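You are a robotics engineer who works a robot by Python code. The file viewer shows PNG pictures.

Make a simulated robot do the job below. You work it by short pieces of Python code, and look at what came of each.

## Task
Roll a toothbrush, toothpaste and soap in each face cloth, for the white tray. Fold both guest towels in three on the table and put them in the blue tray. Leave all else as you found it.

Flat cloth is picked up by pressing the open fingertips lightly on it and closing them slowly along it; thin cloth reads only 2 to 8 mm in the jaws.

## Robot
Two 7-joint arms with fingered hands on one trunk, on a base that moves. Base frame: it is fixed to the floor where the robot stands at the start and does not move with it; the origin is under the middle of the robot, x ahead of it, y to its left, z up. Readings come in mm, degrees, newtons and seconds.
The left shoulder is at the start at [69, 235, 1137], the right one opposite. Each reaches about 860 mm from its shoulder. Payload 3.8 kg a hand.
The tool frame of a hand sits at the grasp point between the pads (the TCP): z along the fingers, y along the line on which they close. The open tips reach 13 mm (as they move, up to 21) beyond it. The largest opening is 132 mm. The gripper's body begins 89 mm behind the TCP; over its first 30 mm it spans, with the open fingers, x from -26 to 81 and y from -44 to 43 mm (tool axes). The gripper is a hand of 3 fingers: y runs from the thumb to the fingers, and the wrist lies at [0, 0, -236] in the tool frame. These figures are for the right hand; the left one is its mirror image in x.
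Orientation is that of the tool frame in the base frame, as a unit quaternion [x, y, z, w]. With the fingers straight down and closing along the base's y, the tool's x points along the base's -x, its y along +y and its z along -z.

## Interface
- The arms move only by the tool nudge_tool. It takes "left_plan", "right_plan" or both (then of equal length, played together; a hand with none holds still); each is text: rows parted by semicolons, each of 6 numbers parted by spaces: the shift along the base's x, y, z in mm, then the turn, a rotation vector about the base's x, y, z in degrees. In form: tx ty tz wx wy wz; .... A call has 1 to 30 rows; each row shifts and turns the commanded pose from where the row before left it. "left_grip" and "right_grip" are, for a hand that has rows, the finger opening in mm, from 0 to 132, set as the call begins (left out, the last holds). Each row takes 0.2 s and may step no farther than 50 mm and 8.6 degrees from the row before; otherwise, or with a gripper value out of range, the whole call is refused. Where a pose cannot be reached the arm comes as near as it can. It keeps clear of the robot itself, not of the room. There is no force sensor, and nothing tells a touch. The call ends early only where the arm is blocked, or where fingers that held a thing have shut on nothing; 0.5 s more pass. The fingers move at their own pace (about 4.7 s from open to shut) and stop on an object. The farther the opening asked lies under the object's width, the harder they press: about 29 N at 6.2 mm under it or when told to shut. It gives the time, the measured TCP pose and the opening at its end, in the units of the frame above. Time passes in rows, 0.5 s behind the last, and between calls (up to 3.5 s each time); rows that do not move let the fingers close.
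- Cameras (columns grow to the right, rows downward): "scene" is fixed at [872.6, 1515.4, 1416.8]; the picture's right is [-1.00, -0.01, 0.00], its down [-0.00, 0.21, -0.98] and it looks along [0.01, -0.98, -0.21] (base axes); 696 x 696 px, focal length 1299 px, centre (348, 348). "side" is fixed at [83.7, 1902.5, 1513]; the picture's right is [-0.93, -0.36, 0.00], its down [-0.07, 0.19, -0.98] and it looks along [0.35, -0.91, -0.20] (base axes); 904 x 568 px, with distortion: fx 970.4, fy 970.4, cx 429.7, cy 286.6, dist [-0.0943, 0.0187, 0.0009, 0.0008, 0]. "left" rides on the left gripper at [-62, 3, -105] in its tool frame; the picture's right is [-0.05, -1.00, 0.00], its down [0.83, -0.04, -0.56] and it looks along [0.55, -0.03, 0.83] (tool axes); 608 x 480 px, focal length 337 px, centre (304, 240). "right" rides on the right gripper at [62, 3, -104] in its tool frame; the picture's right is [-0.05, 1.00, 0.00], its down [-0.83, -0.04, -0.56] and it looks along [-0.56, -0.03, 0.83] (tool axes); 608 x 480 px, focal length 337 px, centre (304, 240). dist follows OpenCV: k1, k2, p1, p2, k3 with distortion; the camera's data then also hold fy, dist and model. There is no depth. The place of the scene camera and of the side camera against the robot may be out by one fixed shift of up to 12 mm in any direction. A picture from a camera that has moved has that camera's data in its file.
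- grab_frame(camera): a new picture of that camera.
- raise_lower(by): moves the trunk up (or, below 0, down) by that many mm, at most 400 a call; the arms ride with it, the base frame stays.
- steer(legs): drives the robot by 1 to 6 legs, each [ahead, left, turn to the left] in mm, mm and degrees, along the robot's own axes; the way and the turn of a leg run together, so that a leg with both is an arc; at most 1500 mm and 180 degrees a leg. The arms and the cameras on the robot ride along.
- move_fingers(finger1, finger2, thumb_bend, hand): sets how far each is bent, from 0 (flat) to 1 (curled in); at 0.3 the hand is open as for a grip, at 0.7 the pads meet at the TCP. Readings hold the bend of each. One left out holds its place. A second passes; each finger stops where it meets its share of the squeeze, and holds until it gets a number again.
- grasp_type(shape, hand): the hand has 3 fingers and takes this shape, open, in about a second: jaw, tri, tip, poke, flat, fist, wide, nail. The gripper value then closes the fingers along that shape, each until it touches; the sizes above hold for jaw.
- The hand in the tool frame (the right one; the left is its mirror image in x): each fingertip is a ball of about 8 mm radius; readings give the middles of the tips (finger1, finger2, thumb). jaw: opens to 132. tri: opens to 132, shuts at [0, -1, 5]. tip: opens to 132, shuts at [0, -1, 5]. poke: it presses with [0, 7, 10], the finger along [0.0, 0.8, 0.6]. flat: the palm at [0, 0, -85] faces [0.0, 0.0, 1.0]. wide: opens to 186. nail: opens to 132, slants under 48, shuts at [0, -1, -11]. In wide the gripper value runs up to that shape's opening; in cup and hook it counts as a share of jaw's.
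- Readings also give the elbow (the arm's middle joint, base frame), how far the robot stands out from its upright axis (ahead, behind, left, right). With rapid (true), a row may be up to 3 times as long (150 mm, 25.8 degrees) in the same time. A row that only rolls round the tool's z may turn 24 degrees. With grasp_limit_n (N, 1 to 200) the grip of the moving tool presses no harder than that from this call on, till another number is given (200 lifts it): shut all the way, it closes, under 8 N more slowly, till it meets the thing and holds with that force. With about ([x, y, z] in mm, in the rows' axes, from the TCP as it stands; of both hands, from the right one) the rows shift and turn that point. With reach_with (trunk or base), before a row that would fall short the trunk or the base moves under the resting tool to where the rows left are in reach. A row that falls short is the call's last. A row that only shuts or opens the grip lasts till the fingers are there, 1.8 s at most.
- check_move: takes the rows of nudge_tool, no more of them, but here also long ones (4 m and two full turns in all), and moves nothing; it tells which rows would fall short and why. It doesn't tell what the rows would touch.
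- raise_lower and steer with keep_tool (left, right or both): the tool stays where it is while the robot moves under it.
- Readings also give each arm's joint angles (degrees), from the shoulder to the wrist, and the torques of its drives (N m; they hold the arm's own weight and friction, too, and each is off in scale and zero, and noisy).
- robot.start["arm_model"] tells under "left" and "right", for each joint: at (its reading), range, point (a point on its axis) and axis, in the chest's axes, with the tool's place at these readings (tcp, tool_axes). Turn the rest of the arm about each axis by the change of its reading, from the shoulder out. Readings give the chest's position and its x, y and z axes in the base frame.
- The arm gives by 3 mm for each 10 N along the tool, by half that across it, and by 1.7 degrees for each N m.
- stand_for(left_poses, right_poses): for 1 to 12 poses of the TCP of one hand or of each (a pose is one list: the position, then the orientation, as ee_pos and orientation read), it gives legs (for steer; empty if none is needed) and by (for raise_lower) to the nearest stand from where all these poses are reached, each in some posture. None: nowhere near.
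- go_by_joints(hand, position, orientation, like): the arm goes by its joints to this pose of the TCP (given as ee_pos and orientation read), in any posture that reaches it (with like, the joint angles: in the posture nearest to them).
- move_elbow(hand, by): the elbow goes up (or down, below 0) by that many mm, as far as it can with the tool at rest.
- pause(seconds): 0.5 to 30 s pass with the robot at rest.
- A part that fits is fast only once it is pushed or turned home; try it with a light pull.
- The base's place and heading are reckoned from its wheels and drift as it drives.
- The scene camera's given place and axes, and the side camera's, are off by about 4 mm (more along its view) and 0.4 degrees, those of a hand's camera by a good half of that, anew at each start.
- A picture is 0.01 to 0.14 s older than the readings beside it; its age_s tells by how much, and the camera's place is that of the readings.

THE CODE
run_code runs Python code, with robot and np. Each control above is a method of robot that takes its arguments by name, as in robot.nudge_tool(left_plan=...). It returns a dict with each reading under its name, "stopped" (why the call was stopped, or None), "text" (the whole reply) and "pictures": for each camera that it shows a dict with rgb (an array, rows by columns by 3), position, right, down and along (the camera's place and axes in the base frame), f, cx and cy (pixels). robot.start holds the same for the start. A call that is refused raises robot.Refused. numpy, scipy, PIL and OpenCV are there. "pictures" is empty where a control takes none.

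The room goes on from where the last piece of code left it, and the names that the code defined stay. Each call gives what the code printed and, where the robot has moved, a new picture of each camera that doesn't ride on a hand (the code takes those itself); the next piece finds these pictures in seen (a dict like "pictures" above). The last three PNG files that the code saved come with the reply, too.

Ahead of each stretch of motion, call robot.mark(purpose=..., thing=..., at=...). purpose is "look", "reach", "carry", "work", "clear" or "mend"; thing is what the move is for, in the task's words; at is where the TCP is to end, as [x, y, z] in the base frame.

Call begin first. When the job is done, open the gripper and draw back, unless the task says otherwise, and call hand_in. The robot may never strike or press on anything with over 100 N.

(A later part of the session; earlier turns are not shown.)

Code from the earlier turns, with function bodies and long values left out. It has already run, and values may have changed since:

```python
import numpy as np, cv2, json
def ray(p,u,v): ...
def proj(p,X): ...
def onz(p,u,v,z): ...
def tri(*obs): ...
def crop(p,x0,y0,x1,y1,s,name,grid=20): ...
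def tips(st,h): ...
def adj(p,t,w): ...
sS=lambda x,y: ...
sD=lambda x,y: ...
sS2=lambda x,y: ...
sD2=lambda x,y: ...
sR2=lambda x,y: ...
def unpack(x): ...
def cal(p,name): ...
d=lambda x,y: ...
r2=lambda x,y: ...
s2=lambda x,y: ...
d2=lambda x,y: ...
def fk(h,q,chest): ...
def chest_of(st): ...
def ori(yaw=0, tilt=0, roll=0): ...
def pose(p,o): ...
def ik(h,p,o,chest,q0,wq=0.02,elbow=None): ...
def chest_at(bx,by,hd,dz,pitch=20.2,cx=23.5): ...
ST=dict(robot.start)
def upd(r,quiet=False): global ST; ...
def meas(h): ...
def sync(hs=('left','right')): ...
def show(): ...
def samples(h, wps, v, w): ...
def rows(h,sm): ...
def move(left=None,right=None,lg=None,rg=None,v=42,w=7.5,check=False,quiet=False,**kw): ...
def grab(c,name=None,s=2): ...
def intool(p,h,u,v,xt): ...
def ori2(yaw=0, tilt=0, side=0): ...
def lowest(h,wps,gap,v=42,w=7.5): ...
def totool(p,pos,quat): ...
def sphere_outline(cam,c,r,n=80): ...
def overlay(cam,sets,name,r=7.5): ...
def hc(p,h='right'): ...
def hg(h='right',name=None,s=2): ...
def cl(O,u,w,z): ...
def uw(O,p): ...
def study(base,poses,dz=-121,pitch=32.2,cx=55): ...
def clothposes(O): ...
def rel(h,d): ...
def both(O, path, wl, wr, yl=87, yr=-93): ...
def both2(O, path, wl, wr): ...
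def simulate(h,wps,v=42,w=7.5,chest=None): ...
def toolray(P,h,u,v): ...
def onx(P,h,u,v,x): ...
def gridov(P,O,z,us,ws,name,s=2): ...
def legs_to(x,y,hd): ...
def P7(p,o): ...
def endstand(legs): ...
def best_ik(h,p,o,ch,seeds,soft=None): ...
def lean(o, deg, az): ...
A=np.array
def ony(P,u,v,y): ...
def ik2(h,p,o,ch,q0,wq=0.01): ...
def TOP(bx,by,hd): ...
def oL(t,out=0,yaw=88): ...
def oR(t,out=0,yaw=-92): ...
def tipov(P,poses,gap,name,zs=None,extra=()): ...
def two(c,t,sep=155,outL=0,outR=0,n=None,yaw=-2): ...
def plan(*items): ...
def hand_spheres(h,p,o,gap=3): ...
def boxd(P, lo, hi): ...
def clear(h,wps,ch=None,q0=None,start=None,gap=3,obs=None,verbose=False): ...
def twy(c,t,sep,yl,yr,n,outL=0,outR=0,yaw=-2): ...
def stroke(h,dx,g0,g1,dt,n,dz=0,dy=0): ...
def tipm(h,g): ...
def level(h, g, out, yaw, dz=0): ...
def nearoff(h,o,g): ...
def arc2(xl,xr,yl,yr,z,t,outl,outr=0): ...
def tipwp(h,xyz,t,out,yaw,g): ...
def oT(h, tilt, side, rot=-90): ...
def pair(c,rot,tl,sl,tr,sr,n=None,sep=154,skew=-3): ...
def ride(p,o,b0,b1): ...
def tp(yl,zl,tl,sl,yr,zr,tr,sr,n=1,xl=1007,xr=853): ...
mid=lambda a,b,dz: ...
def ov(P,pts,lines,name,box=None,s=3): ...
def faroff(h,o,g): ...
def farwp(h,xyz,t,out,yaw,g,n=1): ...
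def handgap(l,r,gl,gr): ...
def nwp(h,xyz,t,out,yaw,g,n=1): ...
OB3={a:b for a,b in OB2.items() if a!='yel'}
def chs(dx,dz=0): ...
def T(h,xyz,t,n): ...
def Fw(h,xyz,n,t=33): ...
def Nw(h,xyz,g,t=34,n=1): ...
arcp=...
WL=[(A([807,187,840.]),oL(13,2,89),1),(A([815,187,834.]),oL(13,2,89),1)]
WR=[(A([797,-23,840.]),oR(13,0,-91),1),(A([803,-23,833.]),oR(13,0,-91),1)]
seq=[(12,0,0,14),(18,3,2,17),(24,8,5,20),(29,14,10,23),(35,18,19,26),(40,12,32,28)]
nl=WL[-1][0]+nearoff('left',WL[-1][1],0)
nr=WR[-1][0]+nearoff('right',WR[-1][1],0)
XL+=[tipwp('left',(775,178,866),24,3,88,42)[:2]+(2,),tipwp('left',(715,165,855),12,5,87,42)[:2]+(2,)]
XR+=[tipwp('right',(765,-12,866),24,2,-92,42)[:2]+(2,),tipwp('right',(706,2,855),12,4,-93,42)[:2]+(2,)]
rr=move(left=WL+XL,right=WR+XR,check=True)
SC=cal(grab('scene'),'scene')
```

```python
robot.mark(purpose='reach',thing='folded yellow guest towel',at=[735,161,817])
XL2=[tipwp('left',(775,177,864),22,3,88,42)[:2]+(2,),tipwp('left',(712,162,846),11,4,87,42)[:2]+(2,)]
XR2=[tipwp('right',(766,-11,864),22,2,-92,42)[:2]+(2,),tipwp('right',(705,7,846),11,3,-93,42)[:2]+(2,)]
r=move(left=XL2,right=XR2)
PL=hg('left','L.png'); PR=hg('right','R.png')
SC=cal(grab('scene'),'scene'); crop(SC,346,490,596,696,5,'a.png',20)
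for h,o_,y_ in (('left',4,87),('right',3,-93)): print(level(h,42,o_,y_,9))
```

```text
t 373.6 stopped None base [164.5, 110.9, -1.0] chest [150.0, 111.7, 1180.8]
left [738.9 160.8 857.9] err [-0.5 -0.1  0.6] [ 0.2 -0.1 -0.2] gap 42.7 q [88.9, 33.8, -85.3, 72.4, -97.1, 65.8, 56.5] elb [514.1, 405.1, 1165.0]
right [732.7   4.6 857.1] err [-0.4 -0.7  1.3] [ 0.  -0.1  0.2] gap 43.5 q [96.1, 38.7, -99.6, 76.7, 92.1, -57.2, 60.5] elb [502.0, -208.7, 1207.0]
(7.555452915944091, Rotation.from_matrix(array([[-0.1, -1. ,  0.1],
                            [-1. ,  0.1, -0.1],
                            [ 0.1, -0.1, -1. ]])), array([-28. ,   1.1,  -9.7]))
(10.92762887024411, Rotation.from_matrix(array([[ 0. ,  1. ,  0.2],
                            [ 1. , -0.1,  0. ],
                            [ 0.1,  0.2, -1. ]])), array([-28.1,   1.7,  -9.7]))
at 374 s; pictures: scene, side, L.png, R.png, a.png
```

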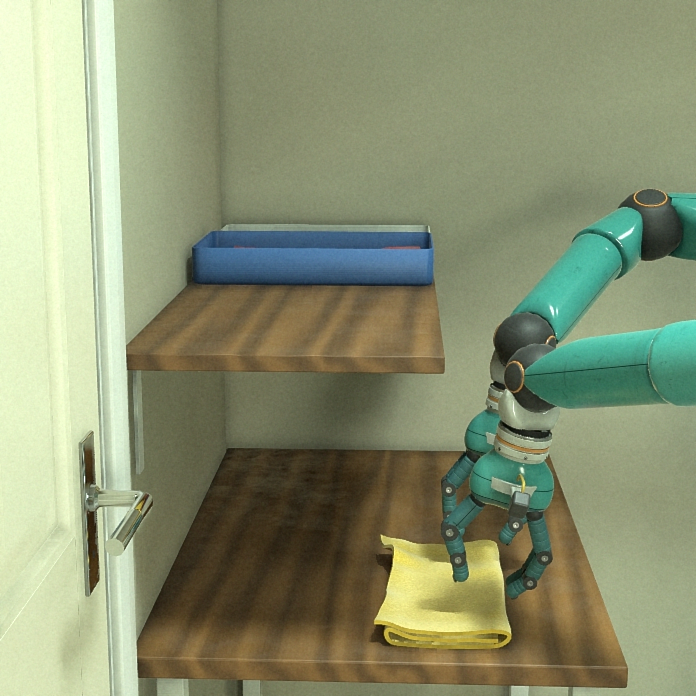

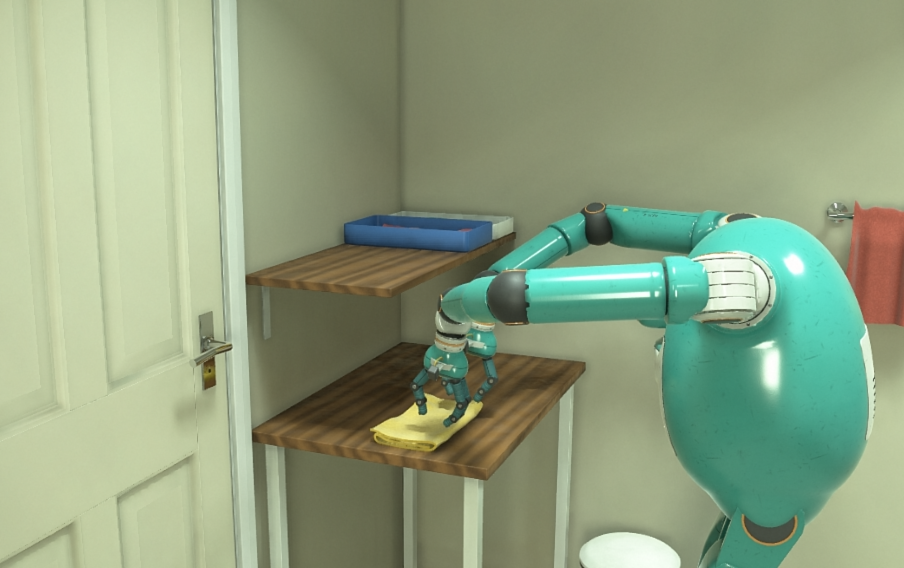

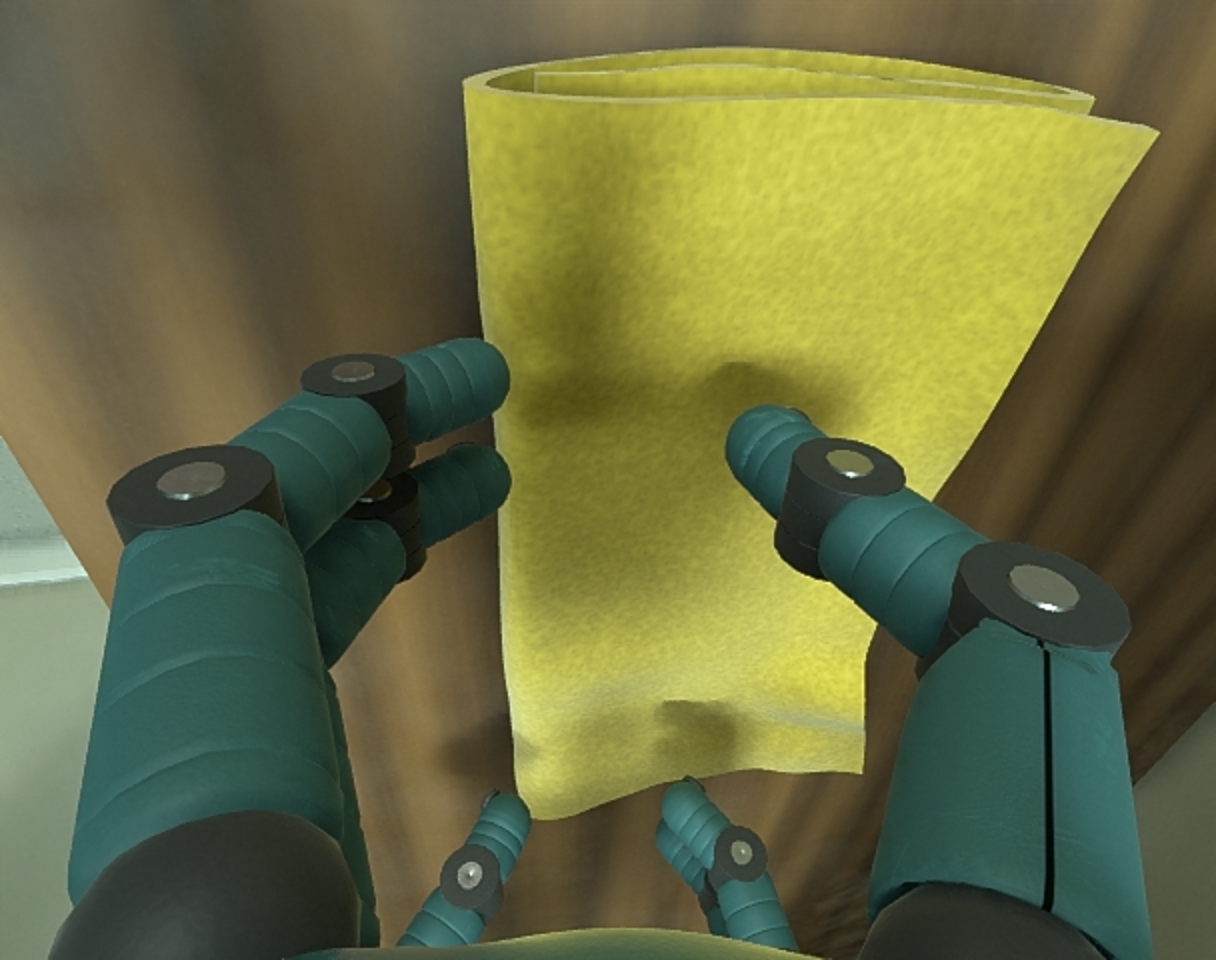

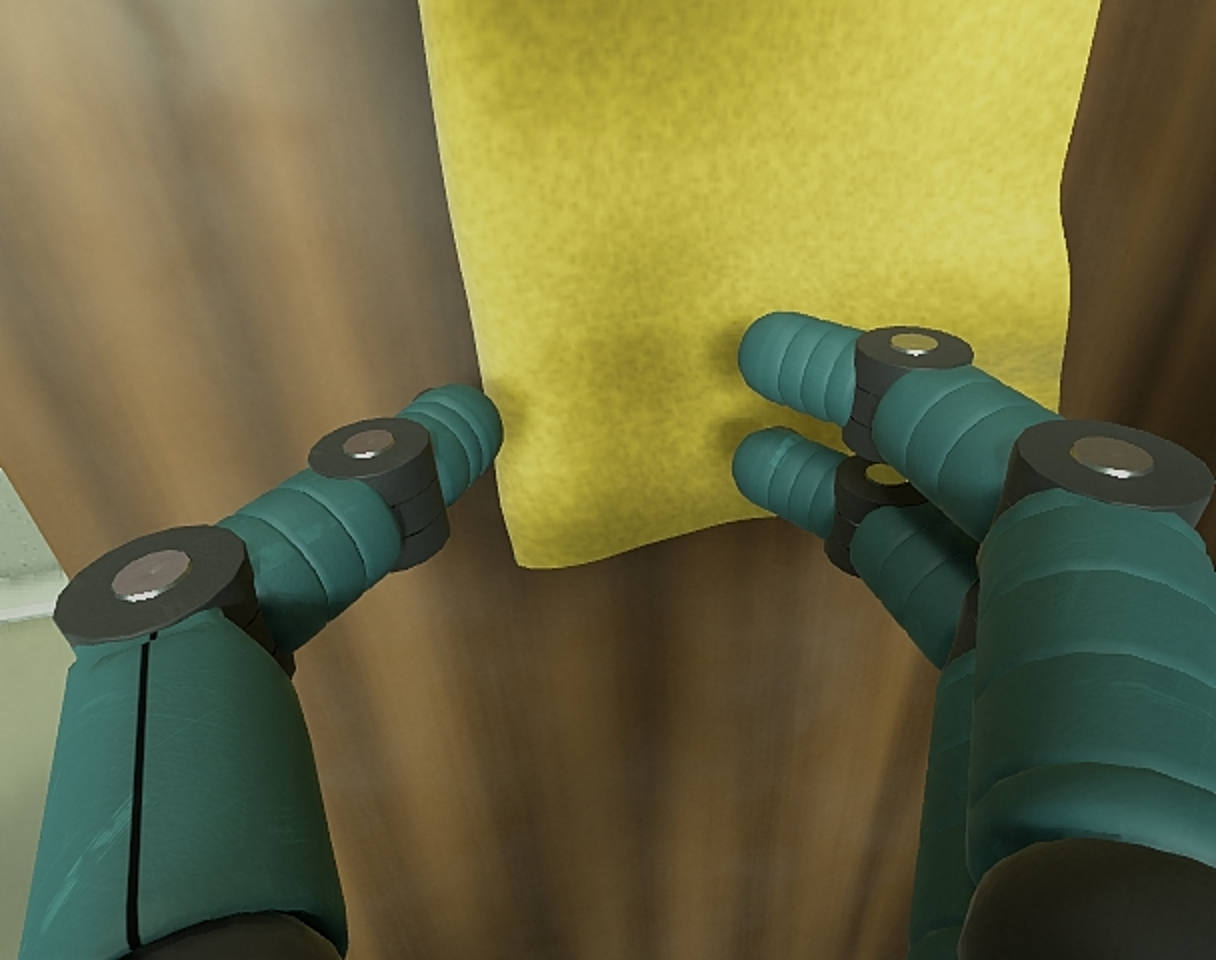

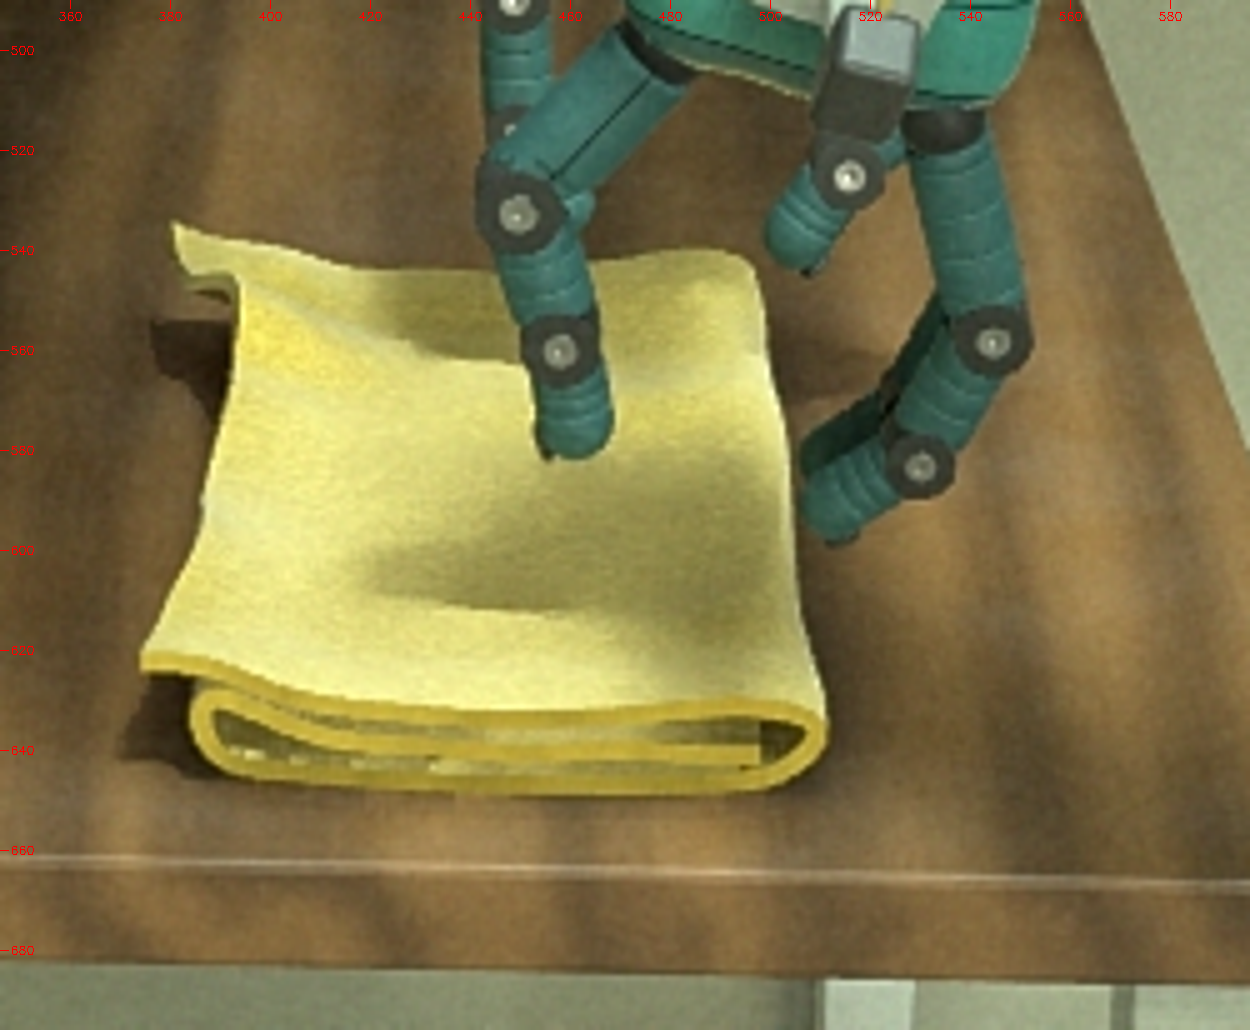

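```python
for uv in [(232,45),(240,150),(249,240),(252,330),(257,395)]: print('L',uv,np.round(onz(PL,*uv,813),1))
for uv in [(210,2),(225,100),(240,185),(257,282)]: print('R',uv,np.round(onz(PR,*uv,813),1))
print('corner',np.round(onz(PL,578,66,826)),np.round(onz(PL,431,386,830)))
import linecache
ks=sorted([k for k in linecache.cache if k.startswith('code')],key=lambda s:int(s[4:]))
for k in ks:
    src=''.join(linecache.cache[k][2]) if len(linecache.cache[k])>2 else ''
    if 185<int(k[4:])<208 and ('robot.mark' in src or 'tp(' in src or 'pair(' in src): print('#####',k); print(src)
```

```text
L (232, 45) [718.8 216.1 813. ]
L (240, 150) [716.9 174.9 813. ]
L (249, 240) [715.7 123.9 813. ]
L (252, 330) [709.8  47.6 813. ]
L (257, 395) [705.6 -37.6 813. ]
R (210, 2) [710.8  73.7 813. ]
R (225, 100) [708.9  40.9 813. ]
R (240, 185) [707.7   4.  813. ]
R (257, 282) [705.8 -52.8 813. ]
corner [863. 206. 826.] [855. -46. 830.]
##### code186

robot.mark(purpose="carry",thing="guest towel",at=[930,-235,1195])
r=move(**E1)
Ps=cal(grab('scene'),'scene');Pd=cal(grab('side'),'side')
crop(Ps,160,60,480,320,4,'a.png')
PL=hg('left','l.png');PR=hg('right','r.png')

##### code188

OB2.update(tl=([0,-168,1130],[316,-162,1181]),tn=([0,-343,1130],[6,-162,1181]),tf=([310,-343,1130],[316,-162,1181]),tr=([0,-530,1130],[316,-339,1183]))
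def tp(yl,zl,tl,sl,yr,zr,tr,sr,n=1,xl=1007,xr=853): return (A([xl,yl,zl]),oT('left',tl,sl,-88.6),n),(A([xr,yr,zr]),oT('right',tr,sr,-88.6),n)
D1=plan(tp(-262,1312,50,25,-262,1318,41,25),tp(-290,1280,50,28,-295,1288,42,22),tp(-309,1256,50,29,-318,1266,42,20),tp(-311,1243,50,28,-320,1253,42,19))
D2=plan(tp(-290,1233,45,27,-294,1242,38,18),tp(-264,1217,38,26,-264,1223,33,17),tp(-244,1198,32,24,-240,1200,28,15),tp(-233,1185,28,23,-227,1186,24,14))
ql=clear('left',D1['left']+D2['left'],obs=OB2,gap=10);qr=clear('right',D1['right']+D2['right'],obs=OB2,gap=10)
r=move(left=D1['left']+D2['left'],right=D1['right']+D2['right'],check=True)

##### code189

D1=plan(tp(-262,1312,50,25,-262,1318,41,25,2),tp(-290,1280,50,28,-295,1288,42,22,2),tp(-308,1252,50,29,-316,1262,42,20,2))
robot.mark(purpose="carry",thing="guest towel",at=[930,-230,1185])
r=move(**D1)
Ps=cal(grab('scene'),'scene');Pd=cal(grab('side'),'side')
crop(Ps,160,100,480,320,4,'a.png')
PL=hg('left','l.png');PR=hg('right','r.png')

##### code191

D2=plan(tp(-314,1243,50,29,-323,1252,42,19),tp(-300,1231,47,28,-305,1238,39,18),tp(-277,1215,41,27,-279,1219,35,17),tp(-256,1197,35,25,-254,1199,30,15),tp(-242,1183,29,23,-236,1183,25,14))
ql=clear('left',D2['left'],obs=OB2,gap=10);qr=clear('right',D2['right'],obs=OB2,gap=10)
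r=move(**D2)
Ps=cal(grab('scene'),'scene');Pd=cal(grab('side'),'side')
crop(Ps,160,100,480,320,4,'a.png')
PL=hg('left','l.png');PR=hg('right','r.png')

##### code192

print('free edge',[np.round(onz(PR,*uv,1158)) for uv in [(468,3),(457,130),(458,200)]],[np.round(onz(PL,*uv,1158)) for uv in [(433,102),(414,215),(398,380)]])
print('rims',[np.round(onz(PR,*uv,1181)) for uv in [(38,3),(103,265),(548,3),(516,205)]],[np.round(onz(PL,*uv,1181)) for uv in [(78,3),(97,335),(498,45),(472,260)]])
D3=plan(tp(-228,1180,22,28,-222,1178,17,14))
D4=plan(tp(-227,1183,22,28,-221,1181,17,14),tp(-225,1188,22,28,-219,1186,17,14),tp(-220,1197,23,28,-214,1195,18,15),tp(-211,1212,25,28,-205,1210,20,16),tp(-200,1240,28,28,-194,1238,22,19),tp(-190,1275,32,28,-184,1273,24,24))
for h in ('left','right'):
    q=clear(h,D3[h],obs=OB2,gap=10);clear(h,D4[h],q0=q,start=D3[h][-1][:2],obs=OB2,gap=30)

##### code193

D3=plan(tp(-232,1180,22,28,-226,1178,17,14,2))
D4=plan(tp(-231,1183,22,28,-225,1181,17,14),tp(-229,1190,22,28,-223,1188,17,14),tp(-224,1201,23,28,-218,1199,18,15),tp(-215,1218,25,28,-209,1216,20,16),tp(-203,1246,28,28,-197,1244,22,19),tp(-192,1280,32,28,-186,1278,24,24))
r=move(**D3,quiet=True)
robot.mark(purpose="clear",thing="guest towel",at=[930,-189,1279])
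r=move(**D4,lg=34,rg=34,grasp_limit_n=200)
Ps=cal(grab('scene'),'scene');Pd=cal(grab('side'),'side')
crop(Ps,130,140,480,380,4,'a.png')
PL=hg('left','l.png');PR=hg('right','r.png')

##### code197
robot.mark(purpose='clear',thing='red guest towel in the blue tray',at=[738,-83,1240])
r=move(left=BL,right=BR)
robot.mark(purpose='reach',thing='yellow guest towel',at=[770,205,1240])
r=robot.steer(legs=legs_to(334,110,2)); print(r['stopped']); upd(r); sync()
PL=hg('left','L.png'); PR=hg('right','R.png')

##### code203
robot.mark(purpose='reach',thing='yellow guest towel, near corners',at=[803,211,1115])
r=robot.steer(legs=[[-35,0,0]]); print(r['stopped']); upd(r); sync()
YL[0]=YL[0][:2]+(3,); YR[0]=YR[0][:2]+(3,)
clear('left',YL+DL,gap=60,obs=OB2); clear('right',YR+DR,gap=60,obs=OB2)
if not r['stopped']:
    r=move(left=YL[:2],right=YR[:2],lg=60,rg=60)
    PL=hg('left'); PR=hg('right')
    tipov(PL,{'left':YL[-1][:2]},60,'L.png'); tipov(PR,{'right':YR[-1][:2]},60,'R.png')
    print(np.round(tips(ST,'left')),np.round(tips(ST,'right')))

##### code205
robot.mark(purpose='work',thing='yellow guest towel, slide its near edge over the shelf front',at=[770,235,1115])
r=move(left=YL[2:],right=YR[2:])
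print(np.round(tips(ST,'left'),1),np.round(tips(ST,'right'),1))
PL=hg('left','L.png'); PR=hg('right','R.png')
at 374 s; pictures: none, as the robot has not moved
```

```python
tl,ol,n=level('left',42,2,87,dz=9); pl=A([706.5,160,809.3])-n
tr,orr,n=level('right',42,0,-92,dz=8.5); pr=A([698,6,808.8])-n
print(tl,tr,pl,pr)
WL=[(pl+[0,0,14],lean(ol,2,178),1),(pl,ol,2)];WR=[(pr+[0,0,14],lean(orr,1,178),1),(pr,orr,2)]
clear('left',WL,gap=42,obs=OB3);clear('right',WR,gap=42,obs=OB3)
robot.mark(purpose="reach",thing="folded yellow guest towel",at=[float(v) for v in np.round(pl)])
r=move(left=WL,right=WR)
for h in ('left','right'): print(h,np.round(tips(ST,h),1))
PL=hg('left','L.png'); PR=hg('right','R.png')
SC=cal(grab('scene'),'scene'); crop(SC,346,490,596,696,5,'a.png',20)
```

```text
8.071624116869213 9.62555559402432 [734.4 158.7 818.8] [726.3   5.  818. ]
  l [734. 159. 833.] step 25/2.2 e 0.0 m 49 [ 88.  31. -87.  69. -98.  66.  57.] el [ 514.  392. 1152.] {'table': 13}
  l [734. 159. 819.] step 7/1.0 e 0.0 m 49 [ 86.  29. -87.  65. -96.  66.  54.] el [ 514.  383. 1142.] {'table': 0}
  r [726.   5. 832.] step 25/3.2 e 0.0 m 45 [  95.   36. -102.   75.   90.  -58.   62.] el [ 505. -196. 1195.] {'table': 13}
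  r [726.   5. 818.] step 7/0.5 e 0.0 m 45 [  94.   34. -102.   73.   91.  -57.   60.] el [ 506. -191. 1184.] {'table': -1}
t 375.3 stopped None base [164.5, 110.9, -1.0] chest [149.9, 111.6, 1180.8]
left [733.3 157.7 819.1] err [-1.1 -1.   0.3] [-0.   0.2 -0.1] gap 42.7 q [86.4, 28.9, -86.4, 65.4, -96.2, 66.3, 53.8] elb [513.9, 383.0, 1142.0]
right [726.5   4.7 818.7] err [ 0.2 -0.3  0.7] [ 0.2 -0.3  0.1] gap 43.4 q [93.2, 34.6, -101.0, 73.1, 89.8, -57.4, 60.9] elb [506.0, -192.8, 1184.0]
left [[705.1 171.6 810.5]
 [704.6 146.9 810.9]
 [763.8 155.7 819.9]]
right [[755.8  15.5 818.5]
 [755.8  -8.4 817.6]
 [697.9   6.1 809.6]]
at 375 s; pictures: scene, side, L.png, R.png, a.png
```

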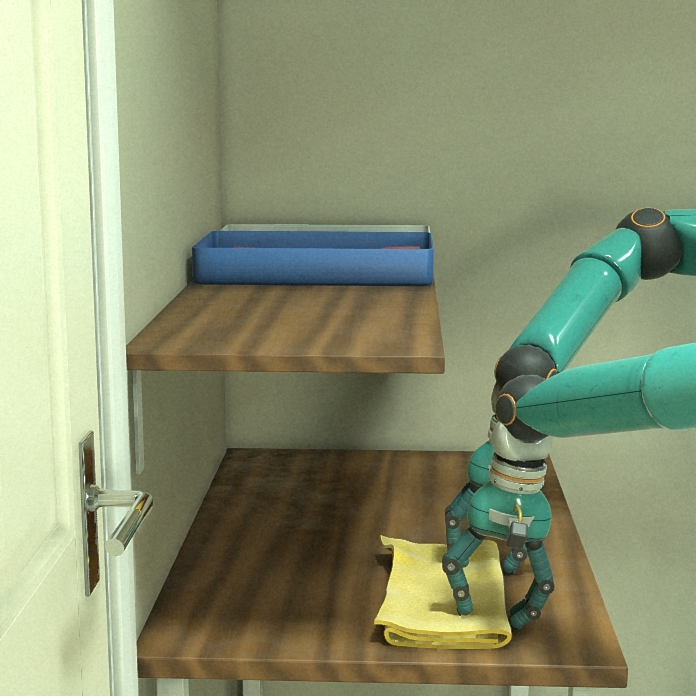

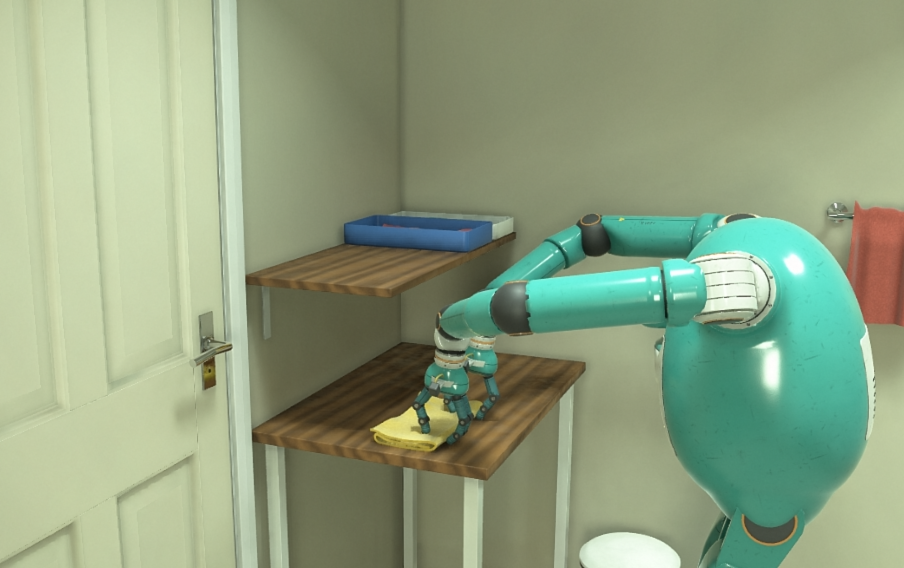

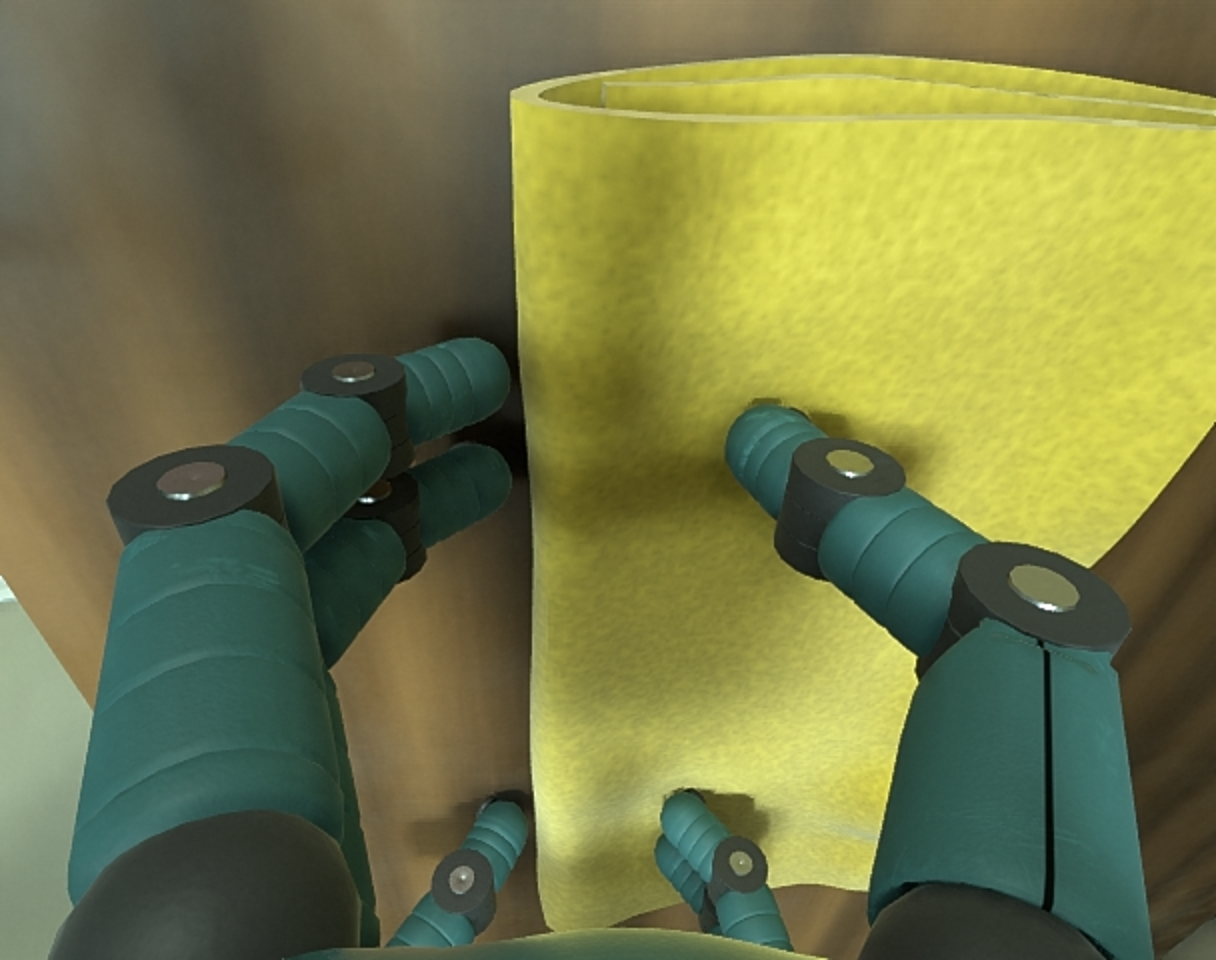

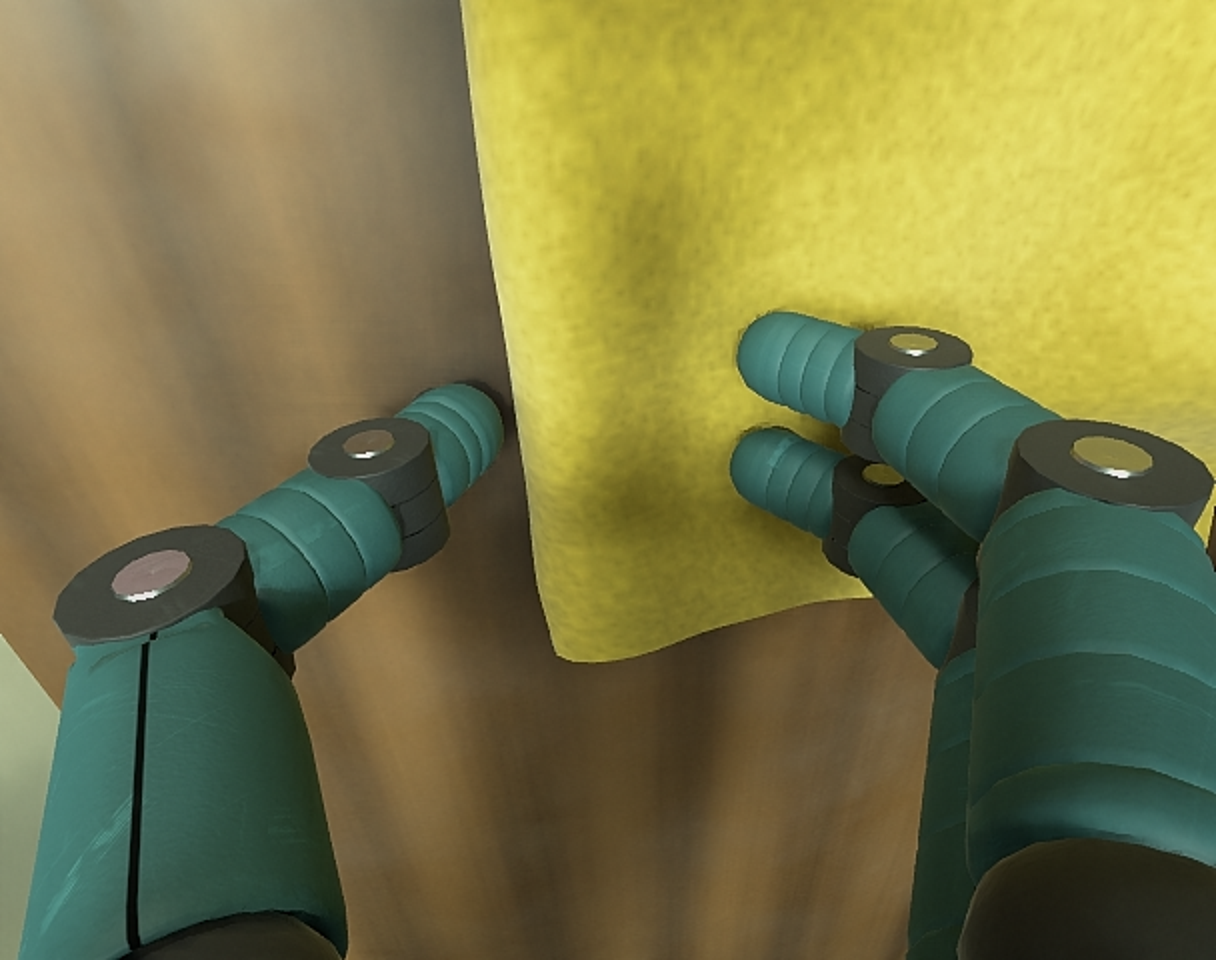

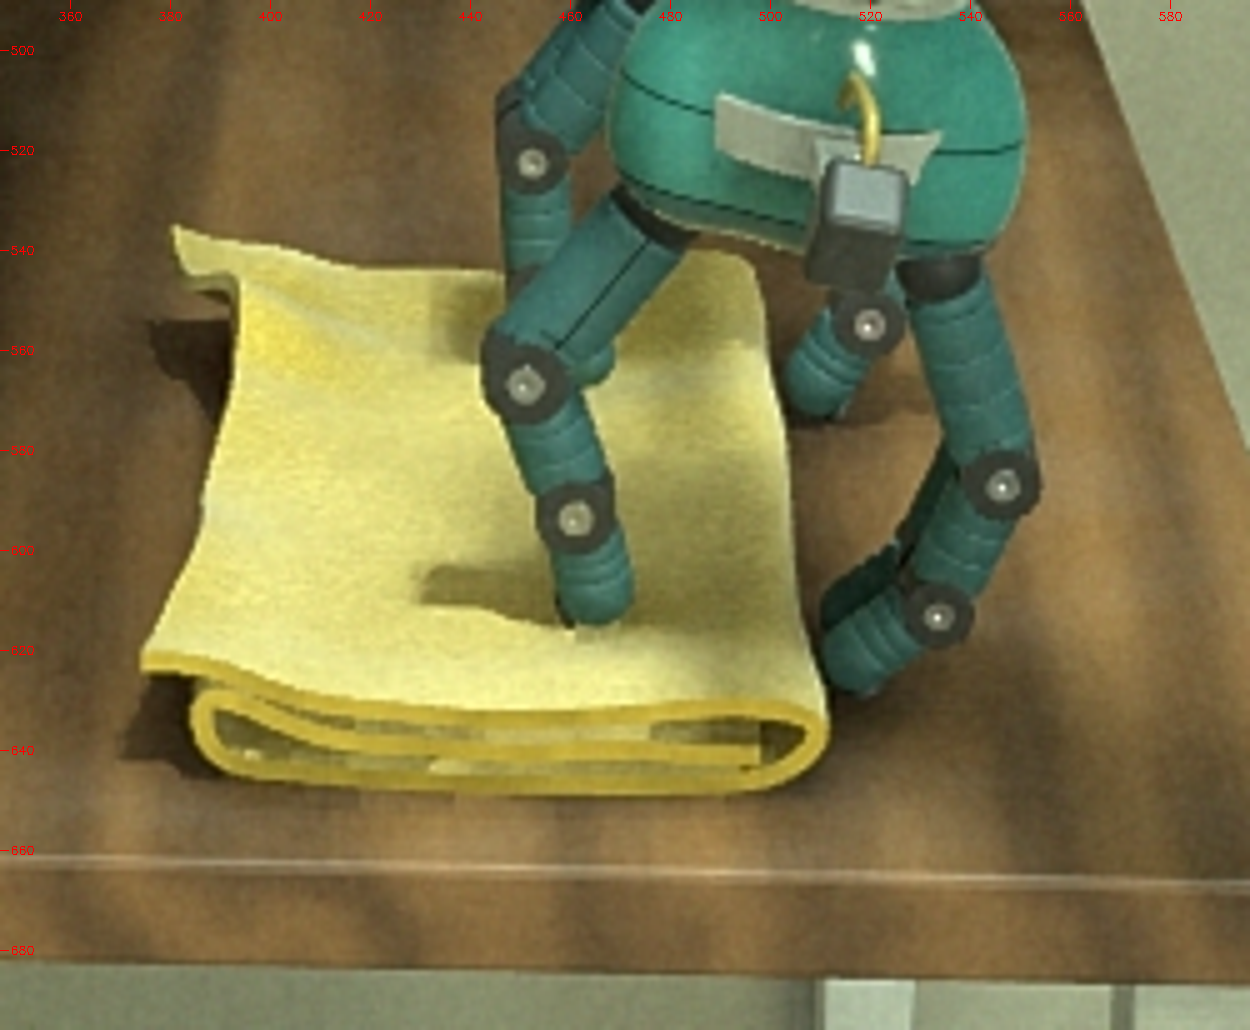

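```python
r=move(left=[(pl+[0,0,-1.5],ol,1),(pl+[0,0,-2.6],ol,3),(pl+[0,0,-2],ol,5)],right=[(pr+[0,0,-1],orr,1),(pr+[0,0,-2],orr,3),(pr+[0,0,-1.5],orr,5)],lg=0,rg=0,grasp_limit_n=7.8)
for h in ('left','right'): print(h,np.round(tips(ST,h),1),ST[h+'_bend'],ST[h+'_fingertips'])
PL=hg('left','L.png'); PR=hg('right','R.png')
SC=cal(grab('scene'),'scene'); crop(SC,346,490,596,696,5,'a.png',20)
```

```text
t 377.6 stopped None base [164.6, 110.9, -1.0] chest [149.7, 111.6, 1180.8]
left [733.2 157.4 818.1] err [-1.2 -1.3  1.3] [-0.1  0.1 -0.3] gap 7.7 q [86.3, 28.9, -86.4, 65.3, -96.3, 66.1, 53.7] elb [514.1, 383.0, 1140.9]
right [727.6   5.4 818.7] err [1.3 0.4 2.2] [ 0.2 -0.6  0.1] gap 14.5 q [93.2, 34.5, -101.0, 72.8, 89.6, -57.3, 60.9] elb [505.9, -192.2, 1182.9]
left [[728.5 169.2 811.3]
 [729.3 145.7 812. ]
 [756.3 155.9 816.5]] [0.71, 0.71, 0.63] [[-11.7, 6.3, 5.6], [11.7, 4.1, 6.0], [0.0, -22.7, 4.8]]
right [[744.   16.7 816.6]
 [744.   -6.7 816.7]
 [716.7   5.5 815.2]] [0.66, 0.65, 0.67] [[11.8, 15.4, 4.9], [-11.5, 16.2, 4.9], [-0.3, -11.3, 1.5]]
at 378 s; pictures: scene, side, L.png, R.png, a.png
```

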